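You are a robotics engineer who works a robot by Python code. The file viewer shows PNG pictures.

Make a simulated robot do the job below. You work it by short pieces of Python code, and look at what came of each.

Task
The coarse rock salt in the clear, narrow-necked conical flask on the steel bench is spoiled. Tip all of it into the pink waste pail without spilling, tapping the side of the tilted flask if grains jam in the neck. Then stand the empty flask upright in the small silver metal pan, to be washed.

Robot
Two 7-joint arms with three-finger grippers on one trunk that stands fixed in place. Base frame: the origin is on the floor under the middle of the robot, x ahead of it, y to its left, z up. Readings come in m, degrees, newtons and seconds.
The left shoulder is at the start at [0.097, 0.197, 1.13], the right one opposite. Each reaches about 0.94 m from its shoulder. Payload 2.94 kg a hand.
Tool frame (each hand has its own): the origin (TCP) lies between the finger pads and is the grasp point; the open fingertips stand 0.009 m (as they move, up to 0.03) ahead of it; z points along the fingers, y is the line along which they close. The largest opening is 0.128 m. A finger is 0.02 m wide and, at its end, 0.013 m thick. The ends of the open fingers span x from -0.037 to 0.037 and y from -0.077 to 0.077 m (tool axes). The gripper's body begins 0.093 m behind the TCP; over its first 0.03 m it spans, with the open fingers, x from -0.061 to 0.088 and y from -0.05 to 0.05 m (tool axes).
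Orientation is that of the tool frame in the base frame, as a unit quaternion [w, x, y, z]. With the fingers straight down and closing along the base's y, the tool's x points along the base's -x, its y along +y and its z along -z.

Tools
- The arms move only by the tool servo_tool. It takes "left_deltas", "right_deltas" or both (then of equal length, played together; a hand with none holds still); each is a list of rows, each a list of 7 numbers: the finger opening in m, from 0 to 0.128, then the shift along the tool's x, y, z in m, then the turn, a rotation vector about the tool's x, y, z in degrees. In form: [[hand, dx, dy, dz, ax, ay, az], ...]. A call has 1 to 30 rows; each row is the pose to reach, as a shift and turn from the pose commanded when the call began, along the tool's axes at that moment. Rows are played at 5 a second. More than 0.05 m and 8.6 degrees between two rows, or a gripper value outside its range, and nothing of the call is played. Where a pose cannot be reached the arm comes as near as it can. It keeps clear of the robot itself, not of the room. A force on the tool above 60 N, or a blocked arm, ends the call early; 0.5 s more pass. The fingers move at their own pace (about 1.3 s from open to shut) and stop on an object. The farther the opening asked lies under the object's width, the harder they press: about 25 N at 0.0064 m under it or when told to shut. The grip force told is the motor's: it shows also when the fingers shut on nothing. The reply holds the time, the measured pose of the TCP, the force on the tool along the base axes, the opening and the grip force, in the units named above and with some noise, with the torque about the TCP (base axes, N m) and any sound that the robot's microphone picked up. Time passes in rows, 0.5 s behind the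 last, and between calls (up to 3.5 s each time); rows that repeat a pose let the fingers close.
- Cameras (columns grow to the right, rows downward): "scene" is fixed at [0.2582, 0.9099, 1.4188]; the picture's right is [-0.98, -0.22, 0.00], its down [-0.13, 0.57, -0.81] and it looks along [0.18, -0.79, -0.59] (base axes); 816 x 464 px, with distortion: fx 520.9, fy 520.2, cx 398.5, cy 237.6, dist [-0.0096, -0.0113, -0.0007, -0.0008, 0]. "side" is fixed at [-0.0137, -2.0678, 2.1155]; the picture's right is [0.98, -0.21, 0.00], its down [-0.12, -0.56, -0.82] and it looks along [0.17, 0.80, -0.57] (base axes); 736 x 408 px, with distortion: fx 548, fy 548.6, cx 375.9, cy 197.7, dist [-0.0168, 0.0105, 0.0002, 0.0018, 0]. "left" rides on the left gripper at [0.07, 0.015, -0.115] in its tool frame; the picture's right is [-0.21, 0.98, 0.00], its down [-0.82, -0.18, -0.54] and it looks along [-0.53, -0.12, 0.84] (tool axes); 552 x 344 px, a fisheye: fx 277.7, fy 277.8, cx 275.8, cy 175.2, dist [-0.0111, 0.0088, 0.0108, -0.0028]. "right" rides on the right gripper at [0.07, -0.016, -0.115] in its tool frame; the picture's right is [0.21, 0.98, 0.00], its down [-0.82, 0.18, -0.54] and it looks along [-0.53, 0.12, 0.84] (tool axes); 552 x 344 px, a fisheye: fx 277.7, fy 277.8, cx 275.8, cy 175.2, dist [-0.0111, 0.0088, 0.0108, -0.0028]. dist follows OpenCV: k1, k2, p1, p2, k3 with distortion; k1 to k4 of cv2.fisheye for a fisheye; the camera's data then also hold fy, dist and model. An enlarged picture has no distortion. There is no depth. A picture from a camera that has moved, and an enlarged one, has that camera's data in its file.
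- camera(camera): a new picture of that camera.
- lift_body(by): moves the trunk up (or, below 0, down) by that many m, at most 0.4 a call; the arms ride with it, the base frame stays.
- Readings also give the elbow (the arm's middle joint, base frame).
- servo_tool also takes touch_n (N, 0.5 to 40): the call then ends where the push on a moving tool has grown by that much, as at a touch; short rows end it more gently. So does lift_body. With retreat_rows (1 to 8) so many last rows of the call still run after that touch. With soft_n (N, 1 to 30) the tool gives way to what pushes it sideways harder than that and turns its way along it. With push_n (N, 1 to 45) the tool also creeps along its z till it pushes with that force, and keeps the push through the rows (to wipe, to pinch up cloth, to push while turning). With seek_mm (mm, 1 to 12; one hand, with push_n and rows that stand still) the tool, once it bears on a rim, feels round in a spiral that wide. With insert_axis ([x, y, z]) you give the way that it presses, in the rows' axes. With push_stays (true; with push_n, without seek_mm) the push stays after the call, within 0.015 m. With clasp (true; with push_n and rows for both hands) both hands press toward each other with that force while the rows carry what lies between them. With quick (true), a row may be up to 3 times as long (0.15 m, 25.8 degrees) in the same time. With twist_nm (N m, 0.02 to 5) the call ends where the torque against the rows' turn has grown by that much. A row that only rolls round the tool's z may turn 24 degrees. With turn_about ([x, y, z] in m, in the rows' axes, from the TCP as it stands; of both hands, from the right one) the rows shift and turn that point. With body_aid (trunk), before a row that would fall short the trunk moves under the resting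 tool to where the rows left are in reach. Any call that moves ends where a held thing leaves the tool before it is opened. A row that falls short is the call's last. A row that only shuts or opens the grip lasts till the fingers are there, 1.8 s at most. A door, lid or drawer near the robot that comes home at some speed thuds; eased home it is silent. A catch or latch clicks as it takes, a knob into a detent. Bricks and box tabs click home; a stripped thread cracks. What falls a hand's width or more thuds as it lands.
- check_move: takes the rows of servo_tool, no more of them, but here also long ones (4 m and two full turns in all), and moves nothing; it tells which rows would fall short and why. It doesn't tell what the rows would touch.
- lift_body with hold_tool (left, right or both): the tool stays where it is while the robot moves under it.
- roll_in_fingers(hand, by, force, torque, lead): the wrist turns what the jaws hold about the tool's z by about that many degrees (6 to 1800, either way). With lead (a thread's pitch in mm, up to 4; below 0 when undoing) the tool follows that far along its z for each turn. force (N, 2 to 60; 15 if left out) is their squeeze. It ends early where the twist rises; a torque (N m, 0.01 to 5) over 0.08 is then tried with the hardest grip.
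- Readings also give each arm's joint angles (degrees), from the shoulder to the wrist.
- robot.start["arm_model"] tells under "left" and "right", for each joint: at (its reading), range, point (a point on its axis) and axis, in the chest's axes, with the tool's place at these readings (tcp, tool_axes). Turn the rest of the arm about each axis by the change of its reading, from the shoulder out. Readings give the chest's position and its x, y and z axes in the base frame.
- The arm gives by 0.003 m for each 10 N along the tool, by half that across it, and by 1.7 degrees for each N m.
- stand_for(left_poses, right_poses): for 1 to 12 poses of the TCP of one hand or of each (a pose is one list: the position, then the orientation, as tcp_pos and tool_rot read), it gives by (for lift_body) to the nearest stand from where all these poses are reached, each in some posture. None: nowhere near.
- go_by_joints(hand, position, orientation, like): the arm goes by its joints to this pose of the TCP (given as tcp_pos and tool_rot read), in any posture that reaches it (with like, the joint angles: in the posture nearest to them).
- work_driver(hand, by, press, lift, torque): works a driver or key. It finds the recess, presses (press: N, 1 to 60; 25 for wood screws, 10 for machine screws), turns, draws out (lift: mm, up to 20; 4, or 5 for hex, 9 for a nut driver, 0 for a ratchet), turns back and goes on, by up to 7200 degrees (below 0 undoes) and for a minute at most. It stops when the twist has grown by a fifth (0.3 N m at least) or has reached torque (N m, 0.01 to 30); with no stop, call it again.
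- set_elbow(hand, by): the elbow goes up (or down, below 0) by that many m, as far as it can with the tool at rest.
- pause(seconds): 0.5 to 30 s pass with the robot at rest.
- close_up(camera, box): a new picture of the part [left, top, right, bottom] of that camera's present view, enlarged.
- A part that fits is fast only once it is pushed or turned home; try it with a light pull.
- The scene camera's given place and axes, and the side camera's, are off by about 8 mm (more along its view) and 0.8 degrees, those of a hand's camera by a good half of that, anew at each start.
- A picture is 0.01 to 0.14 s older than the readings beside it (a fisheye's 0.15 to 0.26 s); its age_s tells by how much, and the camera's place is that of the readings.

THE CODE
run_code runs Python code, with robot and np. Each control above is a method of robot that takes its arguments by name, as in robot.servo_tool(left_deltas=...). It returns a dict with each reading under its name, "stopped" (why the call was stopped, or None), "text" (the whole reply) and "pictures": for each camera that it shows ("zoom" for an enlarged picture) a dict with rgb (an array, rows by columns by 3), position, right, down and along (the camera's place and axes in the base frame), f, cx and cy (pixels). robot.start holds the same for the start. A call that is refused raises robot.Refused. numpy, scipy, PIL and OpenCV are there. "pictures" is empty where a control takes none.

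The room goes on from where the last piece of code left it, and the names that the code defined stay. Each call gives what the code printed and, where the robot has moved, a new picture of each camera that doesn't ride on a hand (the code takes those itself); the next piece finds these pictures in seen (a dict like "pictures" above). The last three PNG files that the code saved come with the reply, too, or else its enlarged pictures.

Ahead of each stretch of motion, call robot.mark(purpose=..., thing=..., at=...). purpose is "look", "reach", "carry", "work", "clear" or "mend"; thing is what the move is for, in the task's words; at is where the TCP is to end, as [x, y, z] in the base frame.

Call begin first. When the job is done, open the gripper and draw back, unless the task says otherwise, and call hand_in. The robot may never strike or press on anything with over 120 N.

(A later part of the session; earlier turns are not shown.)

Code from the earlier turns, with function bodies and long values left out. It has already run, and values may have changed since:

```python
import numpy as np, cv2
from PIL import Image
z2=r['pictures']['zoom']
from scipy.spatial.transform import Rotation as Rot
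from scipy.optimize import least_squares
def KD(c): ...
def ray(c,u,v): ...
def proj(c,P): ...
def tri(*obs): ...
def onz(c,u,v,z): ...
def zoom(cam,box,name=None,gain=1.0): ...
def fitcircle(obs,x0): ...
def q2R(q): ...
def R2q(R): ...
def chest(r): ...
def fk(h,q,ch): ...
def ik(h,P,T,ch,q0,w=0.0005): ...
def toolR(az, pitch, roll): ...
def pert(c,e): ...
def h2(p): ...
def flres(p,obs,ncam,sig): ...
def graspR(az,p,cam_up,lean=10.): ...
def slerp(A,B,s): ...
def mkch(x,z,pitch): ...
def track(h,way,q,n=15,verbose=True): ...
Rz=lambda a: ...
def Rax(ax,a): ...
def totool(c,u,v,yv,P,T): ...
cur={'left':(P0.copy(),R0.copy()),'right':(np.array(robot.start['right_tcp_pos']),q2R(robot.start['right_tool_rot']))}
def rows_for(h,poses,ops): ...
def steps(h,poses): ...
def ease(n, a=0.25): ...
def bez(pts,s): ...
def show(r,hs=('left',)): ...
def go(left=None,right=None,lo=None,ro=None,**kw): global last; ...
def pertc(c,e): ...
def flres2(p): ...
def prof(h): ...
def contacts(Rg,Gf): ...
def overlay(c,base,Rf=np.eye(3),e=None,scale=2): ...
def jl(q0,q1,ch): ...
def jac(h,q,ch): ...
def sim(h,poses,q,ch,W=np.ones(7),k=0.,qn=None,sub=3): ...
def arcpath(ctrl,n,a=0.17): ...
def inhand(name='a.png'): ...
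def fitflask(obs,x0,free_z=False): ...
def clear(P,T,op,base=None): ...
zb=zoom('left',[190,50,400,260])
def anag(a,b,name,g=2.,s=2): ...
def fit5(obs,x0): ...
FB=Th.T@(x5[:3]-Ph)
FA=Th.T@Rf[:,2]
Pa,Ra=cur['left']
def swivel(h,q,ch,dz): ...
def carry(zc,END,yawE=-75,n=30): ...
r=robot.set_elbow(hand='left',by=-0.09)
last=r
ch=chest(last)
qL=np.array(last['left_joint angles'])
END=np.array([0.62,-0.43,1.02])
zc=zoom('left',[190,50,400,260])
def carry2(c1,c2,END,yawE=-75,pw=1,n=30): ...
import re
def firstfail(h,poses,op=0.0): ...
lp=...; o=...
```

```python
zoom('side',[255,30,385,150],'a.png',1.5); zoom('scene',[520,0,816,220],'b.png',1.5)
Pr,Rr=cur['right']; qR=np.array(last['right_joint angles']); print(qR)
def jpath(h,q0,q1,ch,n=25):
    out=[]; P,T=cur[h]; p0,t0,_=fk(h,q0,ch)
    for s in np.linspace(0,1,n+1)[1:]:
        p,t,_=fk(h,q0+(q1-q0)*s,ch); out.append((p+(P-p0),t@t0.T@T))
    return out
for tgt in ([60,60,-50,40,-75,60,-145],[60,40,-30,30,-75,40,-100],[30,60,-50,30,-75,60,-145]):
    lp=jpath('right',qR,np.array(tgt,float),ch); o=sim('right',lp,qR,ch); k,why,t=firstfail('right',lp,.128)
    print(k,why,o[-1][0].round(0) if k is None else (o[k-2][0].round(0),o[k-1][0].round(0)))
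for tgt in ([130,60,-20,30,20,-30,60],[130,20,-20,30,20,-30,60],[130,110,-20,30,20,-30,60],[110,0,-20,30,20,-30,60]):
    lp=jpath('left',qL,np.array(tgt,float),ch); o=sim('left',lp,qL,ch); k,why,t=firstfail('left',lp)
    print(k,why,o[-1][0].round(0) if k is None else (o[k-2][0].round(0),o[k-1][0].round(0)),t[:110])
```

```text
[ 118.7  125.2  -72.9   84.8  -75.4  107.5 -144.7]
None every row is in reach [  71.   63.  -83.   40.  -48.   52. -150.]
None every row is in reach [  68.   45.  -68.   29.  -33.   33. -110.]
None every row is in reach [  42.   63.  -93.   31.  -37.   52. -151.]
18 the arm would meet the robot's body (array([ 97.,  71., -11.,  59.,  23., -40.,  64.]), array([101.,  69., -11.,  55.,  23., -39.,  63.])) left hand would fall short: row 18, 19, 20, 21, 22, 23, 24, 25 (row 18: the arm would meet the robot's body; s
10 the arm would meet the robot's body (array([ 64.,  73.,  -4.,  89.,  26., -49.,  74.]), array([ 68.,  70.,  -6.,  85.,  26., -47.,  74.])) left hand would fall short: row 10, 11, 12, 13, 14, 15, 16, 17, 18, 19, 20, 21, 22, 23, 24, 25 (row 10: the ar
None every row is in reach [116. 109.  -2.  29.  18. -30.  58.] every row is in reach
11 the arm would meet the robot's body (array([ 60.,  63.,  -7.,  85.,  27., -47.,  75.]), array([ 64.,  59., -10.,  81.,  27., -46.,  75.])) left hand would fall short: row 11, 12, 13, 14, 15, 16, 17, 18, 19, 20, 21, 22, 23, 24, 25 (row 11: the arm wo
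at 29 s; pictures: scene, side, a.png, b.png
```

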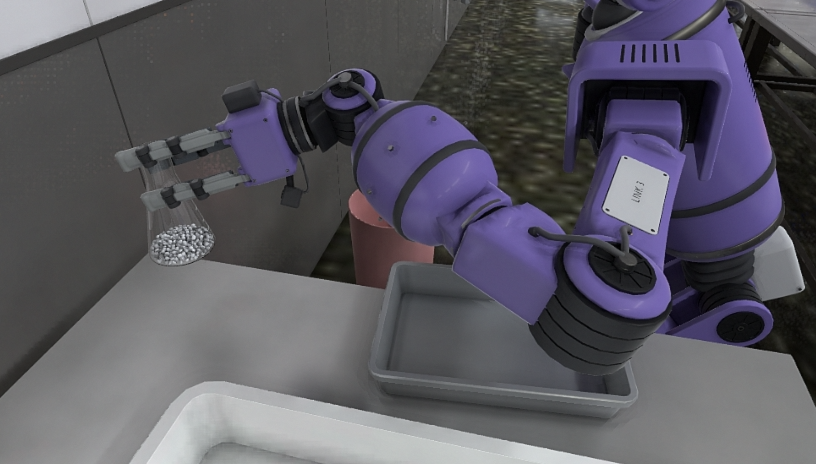

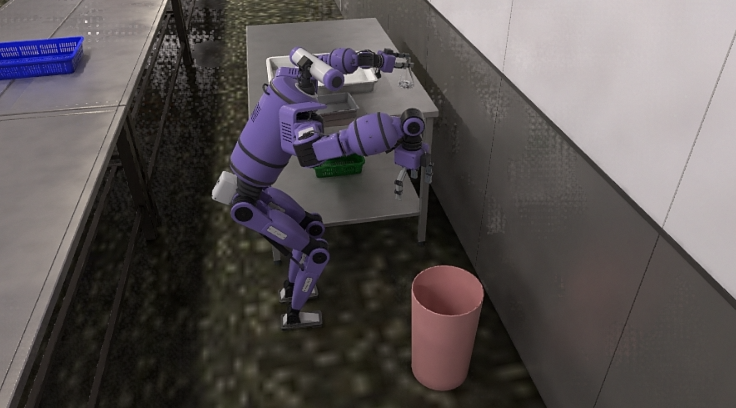

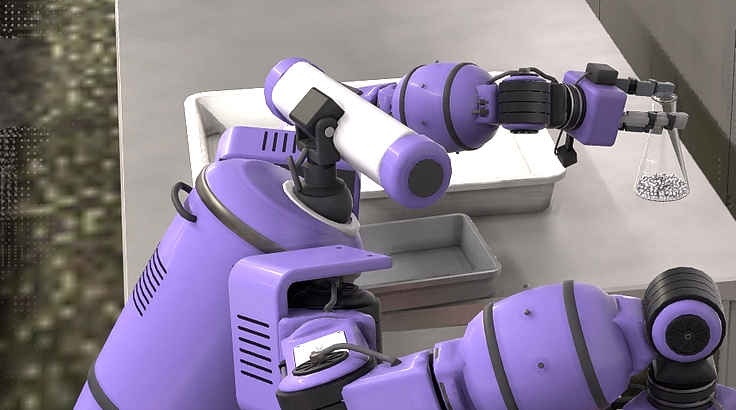

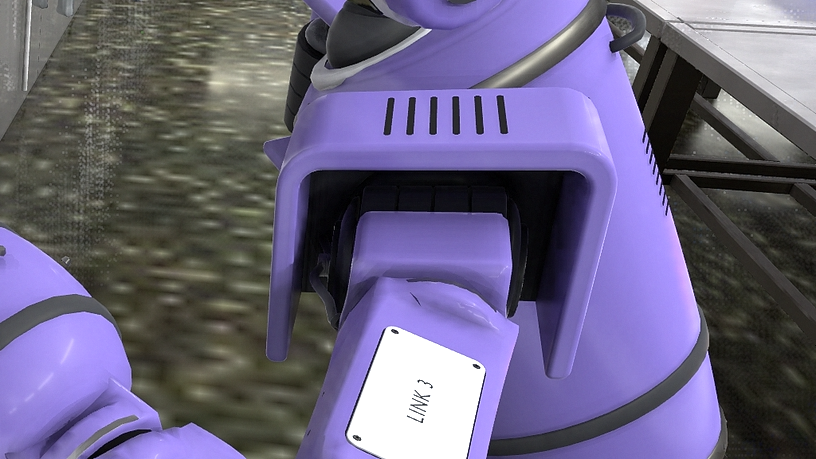

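```python
def jseq(h,qs,ch,ns):
    out=[];Q=[]; P,T=cur[h]; p0,t0,_=fk(h,qs[0],ch)
    for a,b,n in zip(qs[:-1],qs[1:],ns):
        for s in np.linspace(0,1,n+1)[1:]:
            q=np.array(a)+(np.array(b)-np.array(a))*s; p,t,_=fk(h,q,ch); out.append((p+(P-p0),t@t0.T@T)); Q.append(q)
    return out,Q
for j2 in (0,20,40,60,80):
    a=[30,j2,0,25,20,-50,60]; b=[130,j2,0,25,20,-50,60]
    lp,Q=jseq('left',[qL,a,b],ch,[10,20]); o=sim('left',lp,qL,ch,sub=6); k,why,t=firstfail('left',lp)
    print(j2,k,why,o[-1][0].round(0) if k is None else (o[k-2][0].round(0),o[k-1][0].round(0)),t[:130])
# family of postures at the end of the swing
q1,e=ik('left',END,Rz(-75)@Ra,ch,[104,9,-60,81,15,-43,48])
for dz in (-.2,-.15,-.1,-.05,0.05,.1,.2): print(dz,swivel('left',q1,ch,dz).round(0))
```

```text
0 10 the arm would meet the robot's body (array([ 32.,  15., -19.,  32.,  37., -47.,  67.]), array([ 33.,   4., -20.,  20.,  39., -46.,  63.])) left hand would fall short: row 10, 11, 12, 17, 18, 19, 20, 21, 22, 23, 24, 25, 26, 27, 28, 29, 30 (row 10: the arm would meet the
20 16 the arm would meet the robot's body (array([ 59.,  22., -15.,  17.,  34., -45.,  61.]), array([ 64.,  22., -15.,  17.,  34., -45.,  61.])) left hand would fall short: row 16, 17, 18, 19, 20, 21, 22, 23, 24, 25, 26, 27, 28, 29, 30 (row 16: the arm would meet the robot's
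40 17 the arm would meet the robot's body (array([ 64.,  41.,  -9.,  17.,  28., -46.,  60.]), array([ 69.,  41.,  -9.,  18.,  28., -46.,  60.])) left hand would fall short: row 17, 18, 19, 20, 21, 22, 23, 24, 25, 26, 27, 28, 29, 30 (row 17: the arm would meet the robot's bod
60 16 the arm would meet the robot's body (array([ 59.,  60.,  -4.,  19.,  22., -47.,  59.]), array([ 64.,  60.,  -4.,  19.,  22., -47.,  59.])) left hand would fall short: row 16, 17, 18, 19, 20, 21, 22, 23, 24, 25, 26, 27, 28, 29, 30 (row 16: the arm would meet the robot's
80 17 the arm would meet the robot's body (array([ 64.,  79.,   1.,  21.,  17., -48.,  58.]), array([ 69.,  79.,   1.,  21.,  17., -48.,  58.])) left hand would fall short: row 17, 18, 19, 20, 21, 22, 23, 24, 25, 26, 27, 28, 29, 30 (row 17: the arm would meet the robot's bod
-0.2 [ 80. -22. -18.  80.   6. -52.  -8.]
-0.15 [ 80. -22. -18.  80.   6. -52.  -8.]
-0.1 [ 85. -10. -31.  80.  10. -50.   9.]
-0.05 [ 96.   3. -48.  80.  14. -46.  32.]
0.05 [112.  13. -71.  81.  15. -41.  63.]
0.1 [121.  15. -81.  81.  14. -38.  78.]
0.2 [ 138.   14. -104.   81.    8.  -34.  111.]
at 29 s; pictures: scene, side
```

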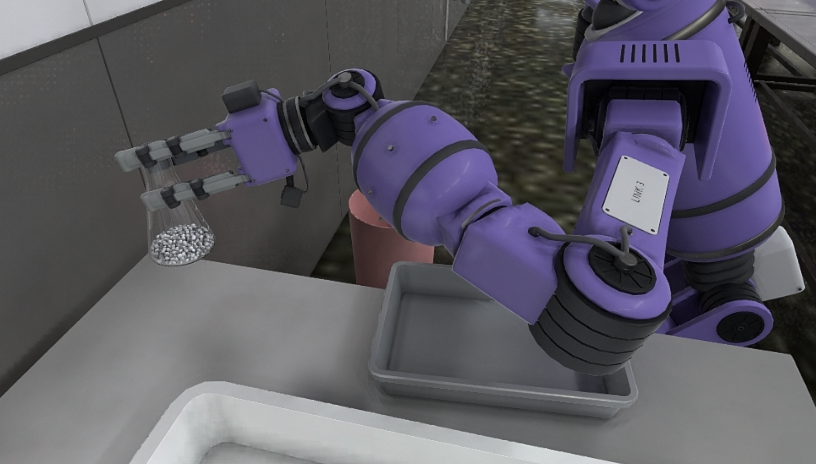

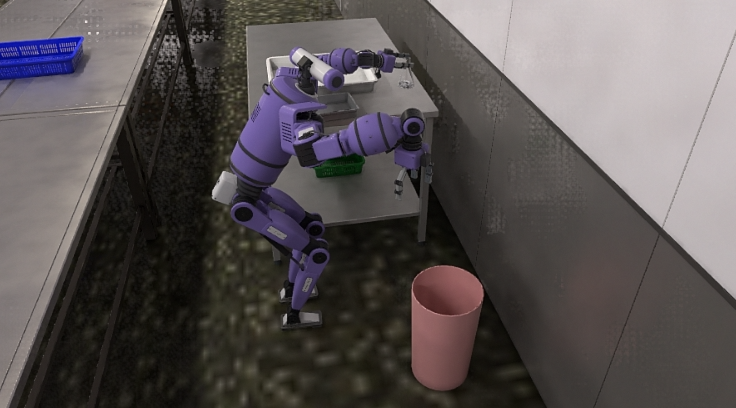

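```python
def bound(dirn,by,org):
    # farthest TCP along the ray that stand 'by' (or a nearer stand) reaches, right arm, tool along the ray
    d=np.array(dirn,float); d/=np.linalg.norm(d)
    T=toolR(np.degrees(np.arctan2(d[1],d[0])),-np.degrees(np.arcsin(d[2])),180)
    lo,hi=0.72,1.35
    for i in range(8):
        m=(lo+hi)/2; b=robot.stand_for(right_poses=[list(map(float,org+d*m))+R2q(T)])['by']
        if b is not None and abs(b)<=abs(by)+1e-6 and b*by>=0: lo=m
        else: hi=m
    return org+d*(lo-0.238)
org=np.array([0.097,-0.197,1.13]); TR={}
for by in (0,-0.1,-0.2,-0.3):
    W=np.array([bound([np.cos(np.radians(e)),-0.35,-np.sin(np.radians(e))],by,org) for e in (25,40,55,70,85,100)])
    if by==0: rad=np.linalg.norm(W-org,axis=1); print(rad.round(3)); R_=np.median(rad)
    s=least_squares(lambda p:np.linalg.norm(W-[p[0],-.197,p[1]],axis=1)-R_,[.1,1.13+by],loss='soft_l1',f_scale=.005); print(by,s.x.round(3),s.fun.round(3))
W=np.array([bound([np.cos(np.radians(e)),-0.35,np.sin(np.radians(e))],0.1,org) for e in (25,40,55,70,85)])
s=least_squares(lambda p:np.linalg.norm(W-[p[0],-.197,p[1]],axis=1)-R_,[.1,1.23],loss='soft_l1',f_scale=.005); print(.1,s.x.round(3),s.fun.round(3))
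```

```text
[0.576 0.571 0.563 0.558 0.553 0.548]
0 [0.118 1.14 ] [ 0.001  0.001 -0.001 -0.     0.     0.   ]
-0.1 [0.137 1.04 ] [ 0.001  0.    -0.001 -0.     0.     0.   ]
-0.2 [0.166 0.93 ] [ 0.     0.    -0.    -0.001 -0.     0.001]
-0.3 [0.625 0.127] [ 0.188 -0.    -0.144 -0.145 -0.001  0.197]
0.1 [0.22  1.218] [ 0.     0.025 -0.044 -0.006  0.03 ]
at 29 s; pictures: scene, side
```

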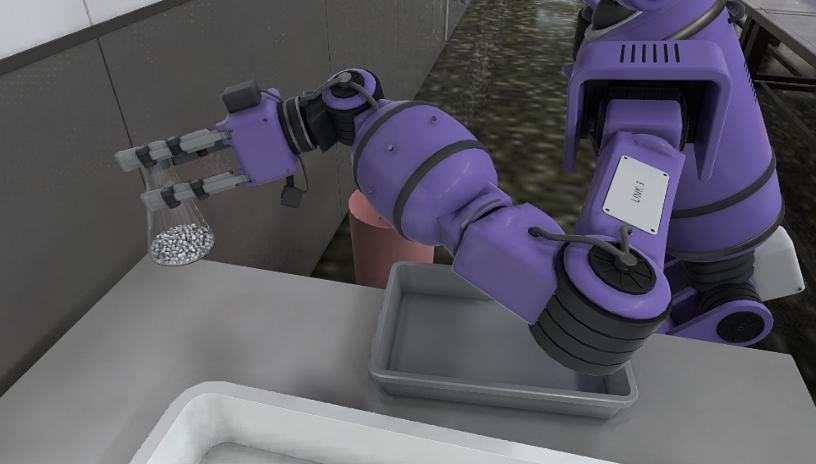

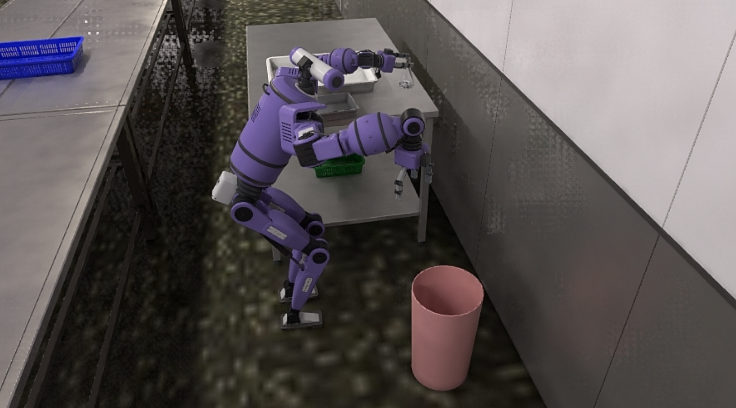

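```python
def chs(by): return mkch(0.066-0.22*by+0.1*by*by,1.138+by,32.4-61*by)
for by in (0.15,0.1,0.05,0,-0.05,-0.1,-0.2):
    c=chs(by); out=[]
    for j2 in (-21,-10,0):
        el=fk('left',[58,j2,-30,60,0,0,0],c)[2][3]
        best=None
        for tgt in ([0.58,-0.44,0.63],[0.56,-0.40,0.74]):
            s=least_squares(lambda v:fk('left',[58,j2,v[0],v[1],0,0,0],c)[0]-tgt,[-30,60],bounds=([-146,3],[146,143]))
            out.append((j2,el.round(2).tolist(),round(float(np.linalg.norm(np.array(tgt)-el)-np.linalg.norm(fk('left',[58,j2,*s.x,0,0,0],c)[0]-el)),3)))
    print(by,out[:2],[o[2] for o in out[2:]])
```

```text
0.15 [(-21, [0.23, 0.01, 1.01], 0.108), (-21, [0.23, 0.01, 1.01], 0.015)] [0.125, 0.035, 0.154, 0.067]
0.1 [(-21, [0.22, 0.01, 0.95], 0.08), (-21, [0.22, 0.01, 0.95], -0.007)] [0.099, 0.015, 0.13, 0.049]
0.05 [(-21, [0.22, 0.01, 0.89], 0.056), (-21, [0.22, 0.01, 0.89], -0.023)] [0.077, 0.002, 0.11, 0.038]
0 [(-21, [0.21, 0.01, 0.83], 0.037), (-21, [0.21, 0.01, 0.83], -0.033)] [0.061, -0.005, 0.096, 0.032]
-0.05 [(-21, [0.21, 0.01, 0.78], 0.024), (-21, [0.21, 0.01, 0.78], -0.037)] [0.051, -0.006, 0.087, 0.032]
-0.1 [(-21, [0.2, 0.01, 0.72], 0.016), (-21, [0.2, 0.01, 0.72], -0.034)] [0.046, -0.0, 0.083, 0.039]
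-0.2 [(-21, [0.19, 0.01, 0.61], 0.016), (-21, [0.19, 0.01, 0.61], -0.013)] [0.051, 0.026, 0.09, 0.066]
at 29 s; pictures: none, as the robot has not moved
```

```python
z2b=zoom('side',[230,10,470,200]); anag(z2,z2b,'a.png',1.3,2)
for j1 in (50,55,58,60,62,64,66):
    lp,Q=jseq('left',[qL,[30,50,0,15,20,-50,60],[j1,50,0,15,20,-50,60]],ch,[10,20]); k,why,t=firstfail('left',lp); print(j1,k,t[:260])
```

```text
50 None every row is in reach
55 None every row is in reach
58 None every row is in reach
60 None every row is in reach
62 29 left hand would fall short: row 29, 30 (row 29: the arm would meet the robot's body; short by 0.022 m and 2.0 degrees; the last pose is in reach with the trunk moved by -0.1 m; with body_aid the robot looks for a place from which the rows are in reach)
64 28 left hand would fall short: row 28, 29, 30 (row 28: the arm would meet the robot's body; short by 0.023 m and 2.0 degrees; the last pose is in reach with the trunk moved by -0.1 m; with body_aid the robot looks for a place from which the rows are in reach)
66 26 left hand would fall short: row 26, 27, 28, 29, 30 (row 26: the arm would meet the robot's body; short by 0.013 m and 1.0 degrees; the last pose is in reach with the trunk moved by -0.1 m; with body_aid the robot looks for a place from which the rows are in re
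at 29 s; pictures: scene, side, a.png
```

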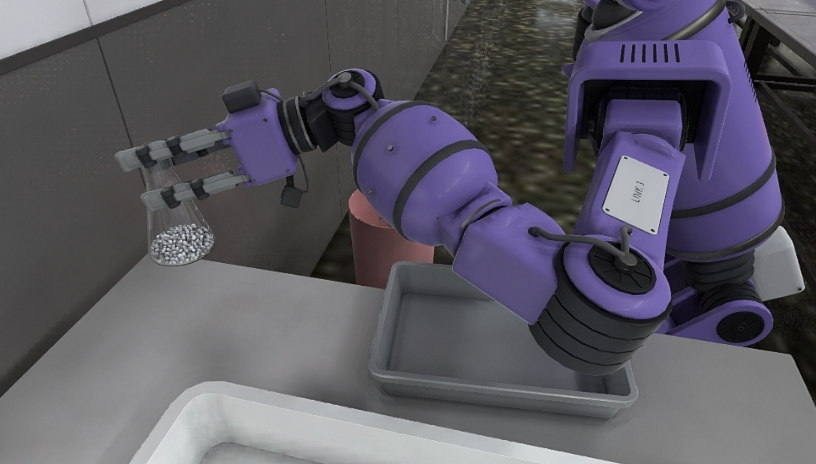

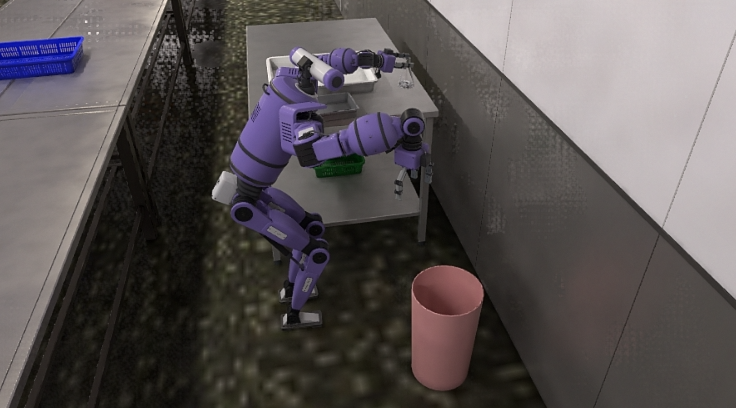

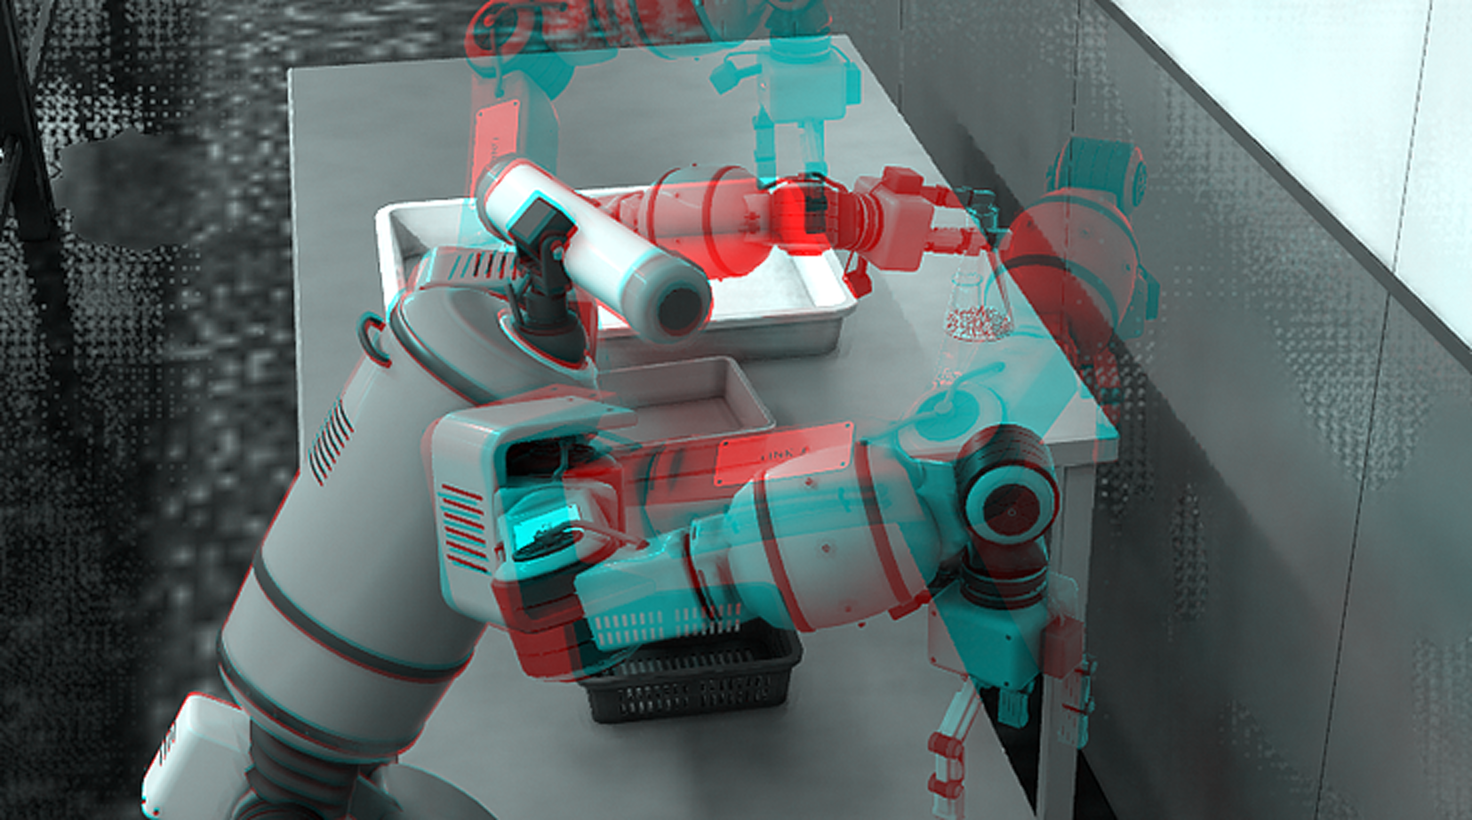

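```python
SET=np.array([0.61,0.43,0.8985])
def neckgrip(base,az):
    Rg=graspR(az,15,False,3.2); return base+[0,0,0.1195]-0.008*Rg[:,2]+0.0010*Rg[:,1],Rg
GR,RR=neckgrip(SET,55); PRER=GR-0.09*RR[:,2]
Pr,Rr=cur['right']; qR=np.array(last['right_joint angles'])
def polar(Pa,Ra,Pb,Rb,ctrl,n,a=.2,turn=(0,1)):
    ps=arcpath([Pa]+ctrl+[Pb],n,a); e=ease(n,a)
    return [(p,slerp(Ra,Rb,np.clip((s-turn[0])/(turn[1]-turn[0]),0,1))) for p,s in zip(ps,e)]
def rep(name,o,idx=None):
    print(name,'err %.3f'%max(a[1] for a in o)); 
    for i in (idx or [len(o)//4,len(o)//2,3*len(o)//4,len(o)-1]): print('    ',o[i][0].round(0),o[i][2].round(2))
    return o[-1][0]
r1=polar(Pr,Rr,PRER,RR,[[0.75,-0.35,1.12],[0.62,0.1,1.1]],30); print(steps('right',r1))
qa=rep('reach',sim('right',r1,qR,ch))
qalt,e=ik('right',PRER,RR,ch,[110,10,-65,90,15,-45,-48]); print('alt',qalt.round(0),e)
for nm,qs in (('cart',qa),('alt',qalt)):
    print('=====',nm)
    q=rep('grasp',sim('right',[(PRER+(GR-PRER)*s,RR) for s in ease(6)],qs,ch),[5])
    PP=np.array([0.62,-0.47,0.66]); RP=Rz(-75)@RR
    r2=polar(GR,RR,PP,RP,[GR+[0,0,.15],[0.7,0.1,1.1],[0.7,-0.4,0.95]],36)
    q=rep('carry',sim('right',r2,q,ch))
    ax=[np.cos(np.radians(-20)),np.sin(np.radians(-20)),0]
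    r3=[(PP,Rax(ax,a)@RP) for a in np.linspace(0,160,33)[1:]]
    q=rep('roll',sim('right',r3,q,ch))
    q=rep('back',sim('right',r3[::-1]+[(PP,RP)],q,ch),[32])
    GP,RPan=neckgrip(np.array([0.31,0.445,0.902]),95)
    q=rep('pan',sim('right',polar(PP,RP,GP,RPan,[[0.7,-0.4,0.95],[0.65,0.1,1.15],GP+[0,0,.25]],36),q,ch))
```

```text
(np.float64(0.044), np.float64(4.87))
reach err 0.009
     [ 122.  114.  -72.   98.  -72.   88. -136.] [ 0.16 -0.54  1.24]
     [ 123.   89.  -71.  121.  -97.   58. -113.] [ 0.31 -0.49  1.24]
     [ 120.   51.  -74.  121. -145.   55.  -94.] [ 0.46 -0.31  1.18]
     [ 117.   27.  -78.  106. -163.   49.  -97.] [ 0.48 -0.17  1.12]
alt [ 73. -10. -28. 104.  10. -66.   7.] 1.8362862441832267e-06
===== cart
grasp err 0.009
     [ 116.   16.  -77.   85. -163.   40. -103.] [ 0.47 -0.1   1.1 ]
carry err 0.086
     [ 116.   41.  -71.  113. -161.   59.  -99.] [ 0.47 -0.26  1.14]
     [  84.   77.  -60.  132. -163.   59.  -90.] [ 0.33 -0.48  1.09]
     [  23.   37.    8.  111. -163.   35. -140.] [ 0.09 -0.41  0.83]
     [  27.   13.   27.   89. -163.   12. -171.] [ 0.09 -0.28  0.77]
roll err 0.002
     [  21.   30.   11.   82. -132.   -4. -148.] [ 0.07 -0.38  0.81]
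     [  23.   44.  -11.   73. -120.  -30. -104.] [ 0.1  -0.44  0.85]
     [  28.   44.  -19.   63. -118.  -47.  -65.] [ 0.13 -0.43  0.84]
     [  32.   40.  -20.   59. -113.  -55.  -36.] [ 0.15 -0.4   0.82]
back err 0.005
     [  27.   13.   27.   89. -163.   12. -171.] [ 0.09 -0.28  0.77]
pan err 0.005
     [  27.   33.   15.  121. -153.   43. -169.] [ 0.11 -0.39  0.81]
     [  62.   35.   -8.  140. -142.   76. -156.] [ 0.33 -0.34  0.87]
     [  92.    4.  -37.  122. -143.   75. -153.] [ 0.41 -0.09  0.95]
     [  85.    1.  -54.  108. -136.   51. -169.] [ 0.37 -0.08  0.91]
===== alt
grasp err 0.000
     [ 81. -14. -26.  83.  10. -53.   7.] [ 0.32 -0.01  0.9 ]
carry err 0.000
     [ 76.  -5. -17. 111.   5. -76.  10.] [ 0.34 -0.07  0.88]
     [ 51.  13.   4. 129.  12. -71.   6.] [ 0.25 -0.23  0.79]
     [ 29.  17.  24. 110.  19. -36.   1.] [ 0.11 -0.3   0.77]
     [ 27.  12.  28.  89.  16. -13.  -1.] [ 0.09 -0.27  0.77]
roll err 0.000
     [21. 31. 10. 82. 55.  4. 26.] [ 0.07 -0.38  0.81]
     [ 24.  46. -13.  73.  63.  32.  74.] [ 0.1  -0.44  0.85]
     [ 29.  45. -21.  63.  64.  48. 115.] [ 0.13 -0.43  0.84]
     [ 32.  40. -22.  59.  69.  56. 144.] [ 0.15 -0.41  0.83]
back err 0.000
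     [ 28.  11.  30.  89.  22. -13. -10.] [ 0.09 -0.26  0.76]
pan err 0.000
     [ 30.  22.  22. 121.  32. -49.  -4.] [ 0.12 -0.33  0.78]
     [ 61.  22.  -2. 140.  36. -84.  13.] [ 0.32 -0.27  0.84]
     [ 86.  -4. -33. 122.  34. -81.  18.] [ 0.37 -0.05  0.92]
     [ 78.  -5. -49. 108.  43. -58.   2.] [ 0.33 -0.06  0.88]
at 29 s; pictures: none, as the robot has not moved
```

```python
def upright(T):
    a=T@FA; v=np.cross(a,[0,0,1.]); return Rot.from_rotvec(v/np.linalg.norm(v)*np.arccos(a[2])).as_matrix()@T
Pa,Ra=cur['left']; off=np.array(last['left_tcp_pos'])-Pa; print(off)
RS=upright(Ra); PS=SET-RS@FB
l1=[(bez([Pa,[PS[0],PS[1],1.09],PS+[0,0,.004]],s),slerp(Ra,RS,s)) for s in ease(9,.35)]
q=rep('set',sim('left',l1,qL,ch))
PARK=np.array([0.56,0.62,1.27]); RPK=Rz(-5)@Rax(RS[:,1],15)@RS
l2=polar(PS,RS,PARK,RPK,[PS-0.07*RS[:,2]+[0,0,.03],[0.53,0.45,1.2]],20)
q2=rep('park',sim('left',l2,q,ch)); print(fk('left',q2,ch)[2].round(2),RPK[:,2])
qpre,e=ik('right',PRER,RR,ch,[112,22,-70,105,15,-50,70],w=.001); print(qpre.round(0),e,fk('right',qpre,ch)[2][3])
def jp(qa,qb,n,sw):
    out=[];Q=[]
    for s in ease(n,.15):
        w=np.clip(s/sw,0,1); f=np.array([s,s,s,s,w,w,w]); Q.append(qa+(qb-qa)*f)
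        p,t,_=fk('right',Q[-1],ch); p0,t0,_=fk('right',qa,ch); out.append((p+(cur['right'][0]-p0)*(1-s),slerp(np.eye(3),cur['right'][1]@t0.T,1-s)@t))
    return out,Q
for sw in (1.0,.85):
    r1,Q=jp(qR,qpre,30,sw); print(sw,steps('right',r1)); rep('twirl',sim('right',r1,qR,ch)); print([p.round(2).tolist() for p,t in r1[2::3]])
```

```text
[-0.0017 -0.0009  0.0021]
set err 0.000
     [ 22.  86.  22. 127.  24. -68.  66.] [0.15 0.56 1.09]
     [ 18.  81.  22. 132.  18. -69.  67.] [0.14 0.55 1.06]
     [ 17.  78.  19. 133.  12. -68.  68.] [0.13 0.55 1.04]
     [ 16.  77.  17. 133.   9. -67.  69.] [0.12 0.55 1.03]
park err 0.000
     [  7.  79.  40. 139.  29. -73.  60.] [0.1  0.56 1.06]
     [  7.  81.  61. 127.  54. -77.  41.] [0.1  0.56 1.09]
     [  9.  88.  69. 105.  67. -79.  21.] [0.12 0.56 1.13]
     [  9.  91.  69.  94.  71. -78.  13.] [0.13 0.56 1.15]
[[0.08 0.13 1.13]
 [0.09 0.2  1.13]
 [0.09 0.31 1.12]
 [0.13 0.56 1.15]
 [0.2  0.58 1.22]
 [0.36 0.56 1.39]
 [0.41 0.57 1.36]] [ 0.8318742   0.25697515 -0.4918832 ]
[110.  25. -69. 106.  15. -52.  72.] 3.371809831654145e-07 [ 0.47256891 -0.17071166  1.0697169 ]
1.0 (np.float64(0.0645), np.float64(13.8))
twirl err 0.000
     [120. 102. -76.  89. -55.  72. -96.] [ 0.23 -0.52  1.24]
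     [117.  71. -75.  96. -21.  21. -33.] [ 0.39 -0.42  1.19]
     [104.  40. -59. 102.  14. -23.   8.] [ 0.46 -0.27  1.07]
     [ 89.  11. -47. 105.  16. -59.  39.] [ 0.41 -0.13  0.94]
[[0.45, -0.59, 1.11], [0.58, -0.46, 1.1], [0.66, -0.3, 1.11], [0.7, -0.14, 1.13], [0.71, 0.0, 1.15], [0.7, 0.11, 1.16], [0.68, 0.2, 1.15], [0.64, 0.28, 1.12], [0.58, 0.34, 1.06], [0.56, 0.35, 1.04]]
0.85 (np.float64(0.0692), np.float64(15.99))
twirl err 0.000
     [120. 102. -76.  89. -51.  65. -87.] [ 0.23 -0.52  1.24]
     [116.  71. -74.  96.  -8.   6. -17.] [ 0.39 -0.42  1.19]
     [ 94.  33. -45. 101.  16. -50.  33.] [ 0.45 -0.25  1.  ]
     [ 92.  14. -50. 105.  16. -58.  43.] [ 0.42 -0.14  0.95]
[[0.46, -0.58, 1.11], [0.59, -0.45, 1.11], [0.68, -0.28, 1.13], [0.73, -0.13, 1.16], [0.75, -0.01, 1.19], [0.76, 0.08, 1.19], [0.75, 0.15, 1.14], [0.7, 0.22, 1.06], [0.6, 0.32, 1.05], [0.56, 0.35, 1.04]]
at 29 s; pictures: none, as the robot has not moved
```

```python
SET=np.array([0.65,0.44,0.8985]); PS=SET-RS@FB-off
l1=[(bez([Pa,[PS[0],PS[1],1.08],PS+[0,0,.004]],s),slerp(Ra,RS,s)) for s in ease(8,.35)]
o=sim('left',l1,qL,ch); print(o[-1][2])
robot.mark(purpose='carry',thing='conical flask',at=list(map(float,PS)))
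r=go(left=l1,lo=0.0)
r=go(left=[(PS+[0,0,d],RS) for d in (.003,.002,.001,0,-.001,-.002,-.003)],lo=0.0,touch_n=2.5)
P,T=np.array(r['left_tcp_pos']),q2R(r['left_tool_rot']); print(P+T@FB,T@FA)
zs8=zoom('side',[385,68,425,112],'a.png',1.5); zf8=zoom('scene',[120,190,280,360],'b.png',1.5)
```

```text
[0.15329934 0.5493136  1.04638215]
t 31.3 stopped None
left [0.6442, 0.4416, 1.0247] F [-0.3, -0.3, -1.7] T [-0.01, 0.02, 0.02] open 0.0371 grip 25.1 q [24.0, 80.0, 10.6, 125.9, 10.9, -64.5, 69.6] elbow [0.1518, 0.5517, 1.0434]
   err pos [-0.0008 -0.      0.0033] rot [-0.08  0.14 -0.13]
chest [0.0657, 0.0006, 1.1358] [0.8432, 0.0, -0.5376] [-0.343, 0.204]
  > left joints allow a turn about the tool's z of: [320.0, -180.0]
t 33.2 stopped stopped in row 7 (left hand): the force on the tool changed by as much as was asked; the commanded pose now lies on the row's line, as far along as the tool got
left [0.6437, 0.4409, 1.0223] F [-0.7, 0.4, -1.2] T [0.04, 0.04, -0.03] open 0.0371 grip 25.1 q [23.8, 79.3, 9.1, 125.8, 8.8, -64.0, 70.6] elbow [0.1503, 0.5481, 1.0442]
   err pos [0. 0. 0.] rot [0. 0. 0.]
chest [0.0657, 0.0004, 1.1396] [0.8455, 0.0, -0.534] [-0.345, 0.202]
  > left joints allow a turn about the tool's z of: [320.0, -180.0]
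  > stopped in row 7 (left hand): the force on the tool changed by as much as was asked; the commanded pose now lies on the row's line, as far along as the tool got
[0.65095317 0.44025153 0.9013337 ] [-0.00437061 -0.00102748  0.99998992]
at 33 s; pictures: scene, side, a.png, b.png
```

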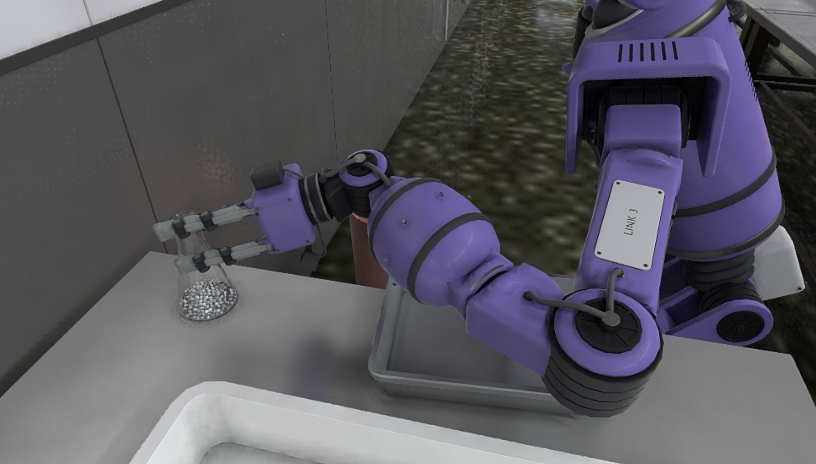

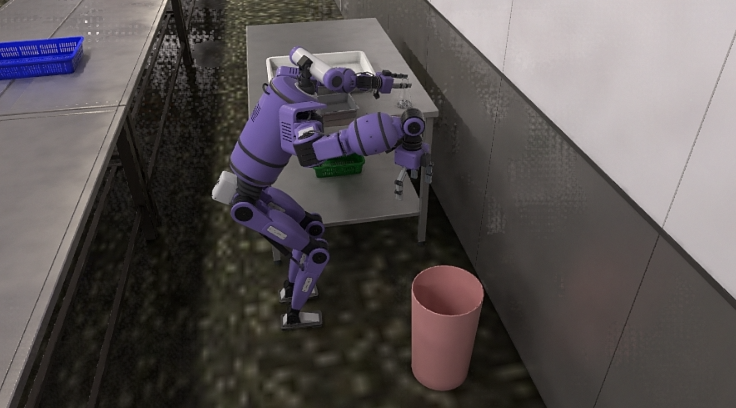

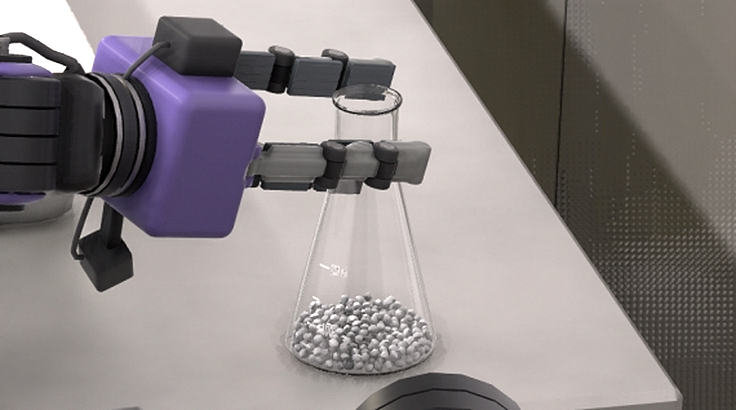

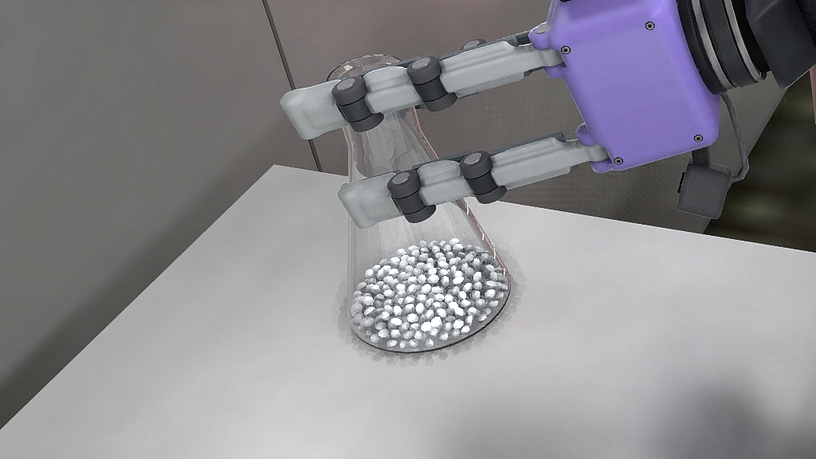

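```python
Pa,Ra=cur['left']
robot.mark(purpose='clear',thing='conical flask',at=list(map(float,PARK)))
r=go(left=[(Pa+[0,0,-.001],Ra)]*3,lo=[0.042,0.056,0.075])
ch=chest(last); qL=np.array(last['left_joint angles']); qR=np.array(last['right_joint angles'])
FL=np.array([0.651,0.4402,0.8995])
GR,RR=neckgrip(FL,55); PRER=GR-0.08*RR[:,2]
qpre,e=ik('right',PRER,RR,ch,[112,22,-70,105,15,-50,70],w=.001)
r1,Q=jp(qR,qpre,30,0.95); r1[-1]=(PRER,RR); print(steps('right',r1)); rep('twirl',sim('right',r1,qR,ch)); print([p.round(2).tolist() for p,t in r1[2::3]])
Pa,Ra=cur['left']
l2=polar(Pa,Ra,PARK,RPK,[Pa+[-.01,0,.15],[0.6,0.5,1.25]],16,turn=(.25,1)); print([clear(p,t,.075).min().round(3) for p,t in l2[:7]]); l2+=[l2[-1]]*14
q2=rep('park',sim('left',l2,qL,ch),[3,7,11,15])
print(robot.check_move(left_deltas=rows_for('left',l2,.075),right_deltas=rows_for('right',r1,.08))['text'])
# rest of the right arm's route, thinned out
PP=np.array([0.62,-0.47,0.66]); RP=Rz(-75)@RR
r2=polar(GR,RR,PP,RP,[GR+[0,0,.15],[0.7,0.1,1.1],[0.7,-0.4,0.95]],8)
r3=[(PP,Rax(ax,a)@RP) for a in (80,160)]
route=r1[1::2]+[(GR,RR)]+r2+r3
try: print(robot.check_move(left_deltas=rows_for('left',[l2[min(29,2*i+1)] for i in range(len(route))],.075),right_deltas=rows_for('right',route,.08))['text'])
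except Exception as ex: print(ex)
zs8=zoom('side',[385,68,425,112],'a.png',1.5)
```

```text
t 34.5 stopped None
left [0.6429, 0.4401, 1.0193] F [-0.4, -0.3, -0.1] T [0.03, -0.03, 0.01] open 0.075 grip 0.1 q [23.8, 79.2, 9.0, 125.7, 8.6, -63.9, 70.6] elbow [0.1503, 0.5496, 1.0451]
   err pos [-0.0008 -0.0008 -0.002 ] rot [-0.01  0.09  0.02]
chest [0.0657, 0.0004, 1.1396] [0.8455, 0.0, -0.534] [-0.345, 0.202]
  > left joints allow a turn about the tool's z of: [280.0, -180.0]
(np.float64(0.0646), np.float64(14.34))
twirl err 0.000
     [120. 102. -76.  87. -53.  71. -94.] [ 0.24 -0.52  1.24]
     [117.  71. -75.  90. -17.  21. -28.] [ 0.4  -0.42  1.2 ]
     [105.  39. -59.  93.  19. -24.  15.] [ 0.47 -0.26  1.07]
     [ 94.  13. -49.  95.  19. -51.  40.] [ 0.43 -0.13  0.97]
[[0.45, -0.59, 1.11], [0.58, -0.46, 1.11], [0.67, -0.3, 1.12], [0.72, -0.15, 1.14], [0.74, -0.02, 1.17], [0.75, 0.09, 1.18], [0.74, 0.19, 1.16], [0.71, 0.27, 1.11], [0.64, 0.34, 1.05], [0.6, 0.37, 1.04]]
[np.float64(0.015), np.float64(0.014), np.float64(0.011), np.float64(0.021), np.float64(0.044), np.float64(0.067), np.float64(0.093)]
park err 0.000
     [ 22.  85.  20. 127.  20. -66.  67.] [0.15 0.56 1.08]
     [ 17.  89.  43. 121.  45. -70.  49.] [0.14 0.56 1.12]
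     [ 18.  89.  58. 106.  63. -78.  26.] [0.14 0.56 1.13]
     [ 18.  89.  64.  94.  69. -82.  12.] [0.14 0.56 1.13]
right hand would fall short: row 21 (row 21: the arm is stretched; short by 0.025 m and 272.0 degrees; another posture of the arm reaches the last pose; with body_aid the robot looks for a place from which the rows are in reach)
right hand would fall short: row 11 (row 11: the arm is stretched; short by 0.048 m and 256.0 degrees; another posture of the arm reaches the last pose; with body_aid the robot looks for a place from which the rows are in reach)
at 35 s; pictures: scene, side, a.png
```

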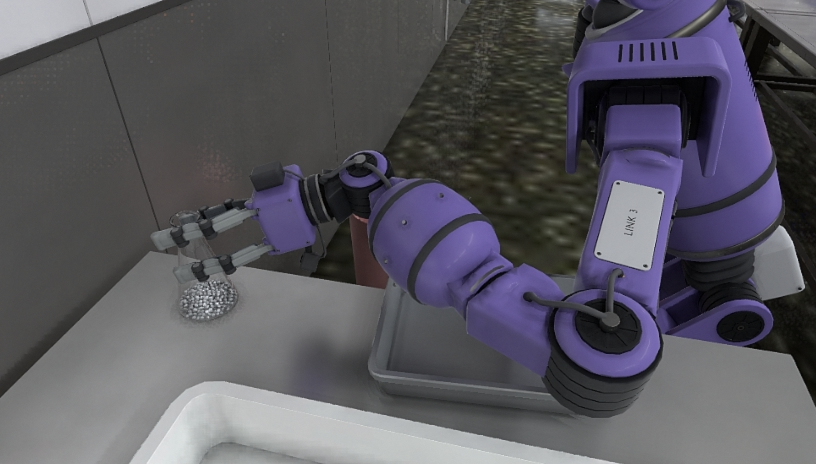

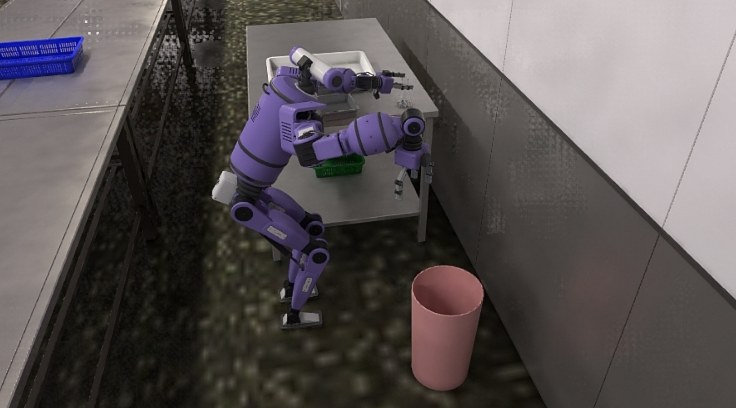

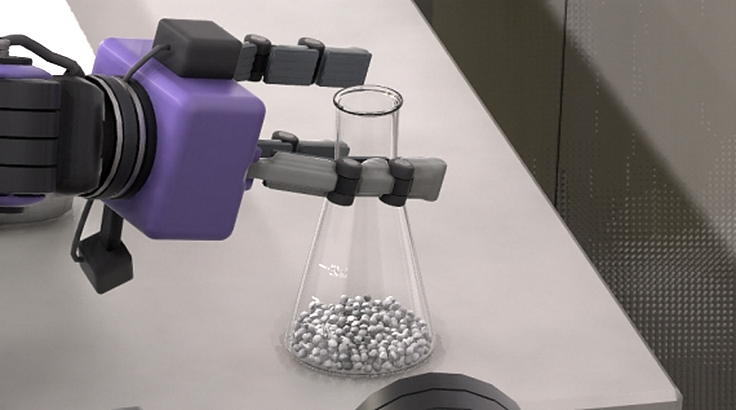

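```python
def rows_for(h,poses,ops):
    P,T=cur[h]; out=[]; prev=np.zeros(3)
    if np.isscalar(ops): ops=[ops]*len(poses)
    for (p,t),o in zip(poses,ops):
        v=np.degrees(Rot.from_matrix(T.T@t).as_rotvec()); a=np.linalg.norm(v)
        if a>1e-6:
            v2=v/a*(a-360)
            if np.linalg.norm(v2-prev)<np.linalg.norm(v-prev): v=v2
        prev=v
        out.append([float(o)]+list(map(float,T.T@(p-P)))+list(map(float,v)))
    return out
rw=np.array(rows_for('right',r1,.08)); print(np.linalg.norm(np.diff(rw[:,4:],axis=0),axis=1).round(1),np.linalg.norm(rw[-1,4:]))
print(robot.check_move(left_deltas=rows_for('left',l2,.075),right_deltas=rows_for('right',r1,.08))['text'])
print(robot.check_move(left_deltas=rows_for('left',l2[1::2]+[l2[-1]],.075),right_deltas=rows_for('right',r1[1::2]+[(GR,RR)],.08))['text'])
```

```text
[ 2.4  4.   5.9  8.   8.5  9.1  9.8 10.4 11.  11.7 12.3 12.9 13.5 14.2
 14.8 15.3 15.9 16.5 17.1 17.7 18.3 18.8 19.4 20.  20.5 12.4  5.6  3.3
  1.1] 243.03780106007002
every row is in reach
every row is in reach
at 35 s; pictures: scene, side
```

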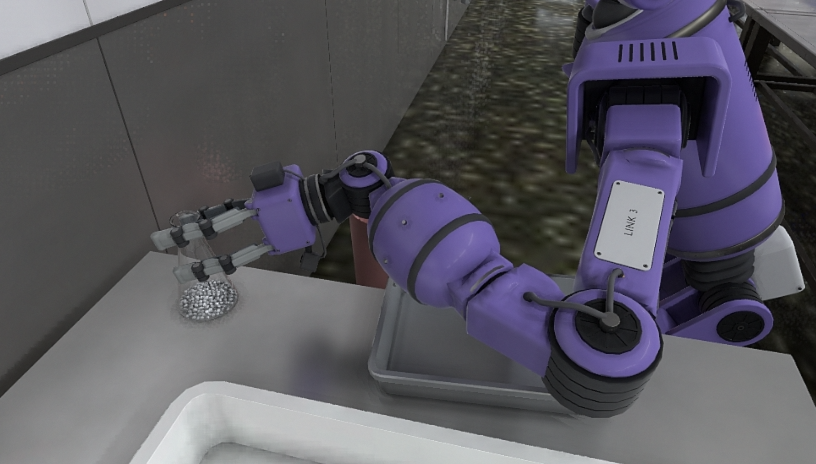

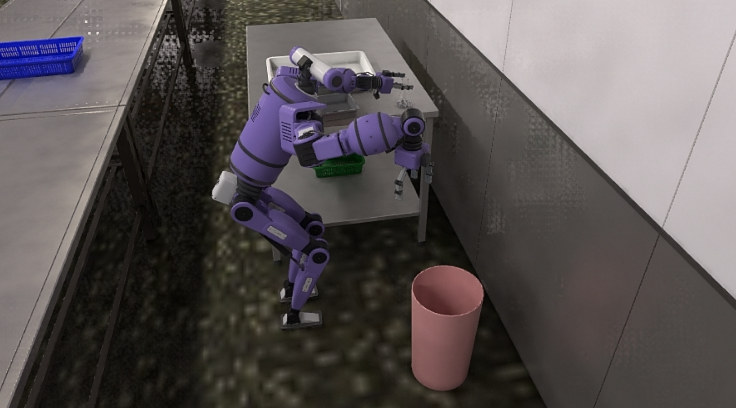

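```python
cl=min(clear(p,t,.085).min() for p,t in r1[18:]); camz=min((p+t@[.098,-.016,-.125])[2] for p,t in r1[18:]); print(cl,camz)
assert cl>0.02 and camz>0.93
robot.mark(purpose='reach',thing='conical flask',at=list(map(float,GR)))
r=go(left=l2,right=r1,lo=0.075,ro=list(np.interp(range(30),[0,10,20,29],[.128,.128,.08,.08])),quick=True)
R2=robot.camera(camera='right')['pictures']['right']
Image.fromarray(overlay(R2,FL)).save('a.png')
zs9=zoom('side',[385,68,425,112],'b.png',1.5); zf9=zoom('scene',[120,190,280,360],'c.png',1.5)
```

```text
0.03844980176658423 0.9786920431937752
t 40.8 stopped None
left [0.5602, 0.6201, 1.2673] F [0.1, 0.0, 0.7] T [0.01, 0.0, 0.02] open 0.075 grip 0.0 q [20.6, 88.8, 62.5, 94.7, 67.6, -82.6, 12.3] elbow [0.1434, 0.5608, 1.1262]
   err pos [ 0.0002  0.0001 -0.0027] rot [-0.07 -0.28  0.4 ]
right [0.6024, 0.3675, 1.0471] F [0.3, -1.0, 0.7] T [0.04, -0.04, -0.04] open 0.0798 grip 0.1 q [94.6, 12.9, -48.6, 95.7, 19.4, -51.7, 40.5] elbow [0.4339, -0.1294, 0.9698]
   err pos [-0.0001 -0.0029  0.0053] rot [ 0.22 -0.23 -0.24]
chest [0.0662, 0.0001, 1.1376] [0.8448, 0.0, -0.5351] [-0.345, 0.202]
  > left joints allow a turn about the tool's z of: [180.0, -170.0]
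  > right joints allow a turn about the tool's z of: [180.0, -190.0]
at 41 s; pictures: scene, side, a.png, b.png, c.png
```

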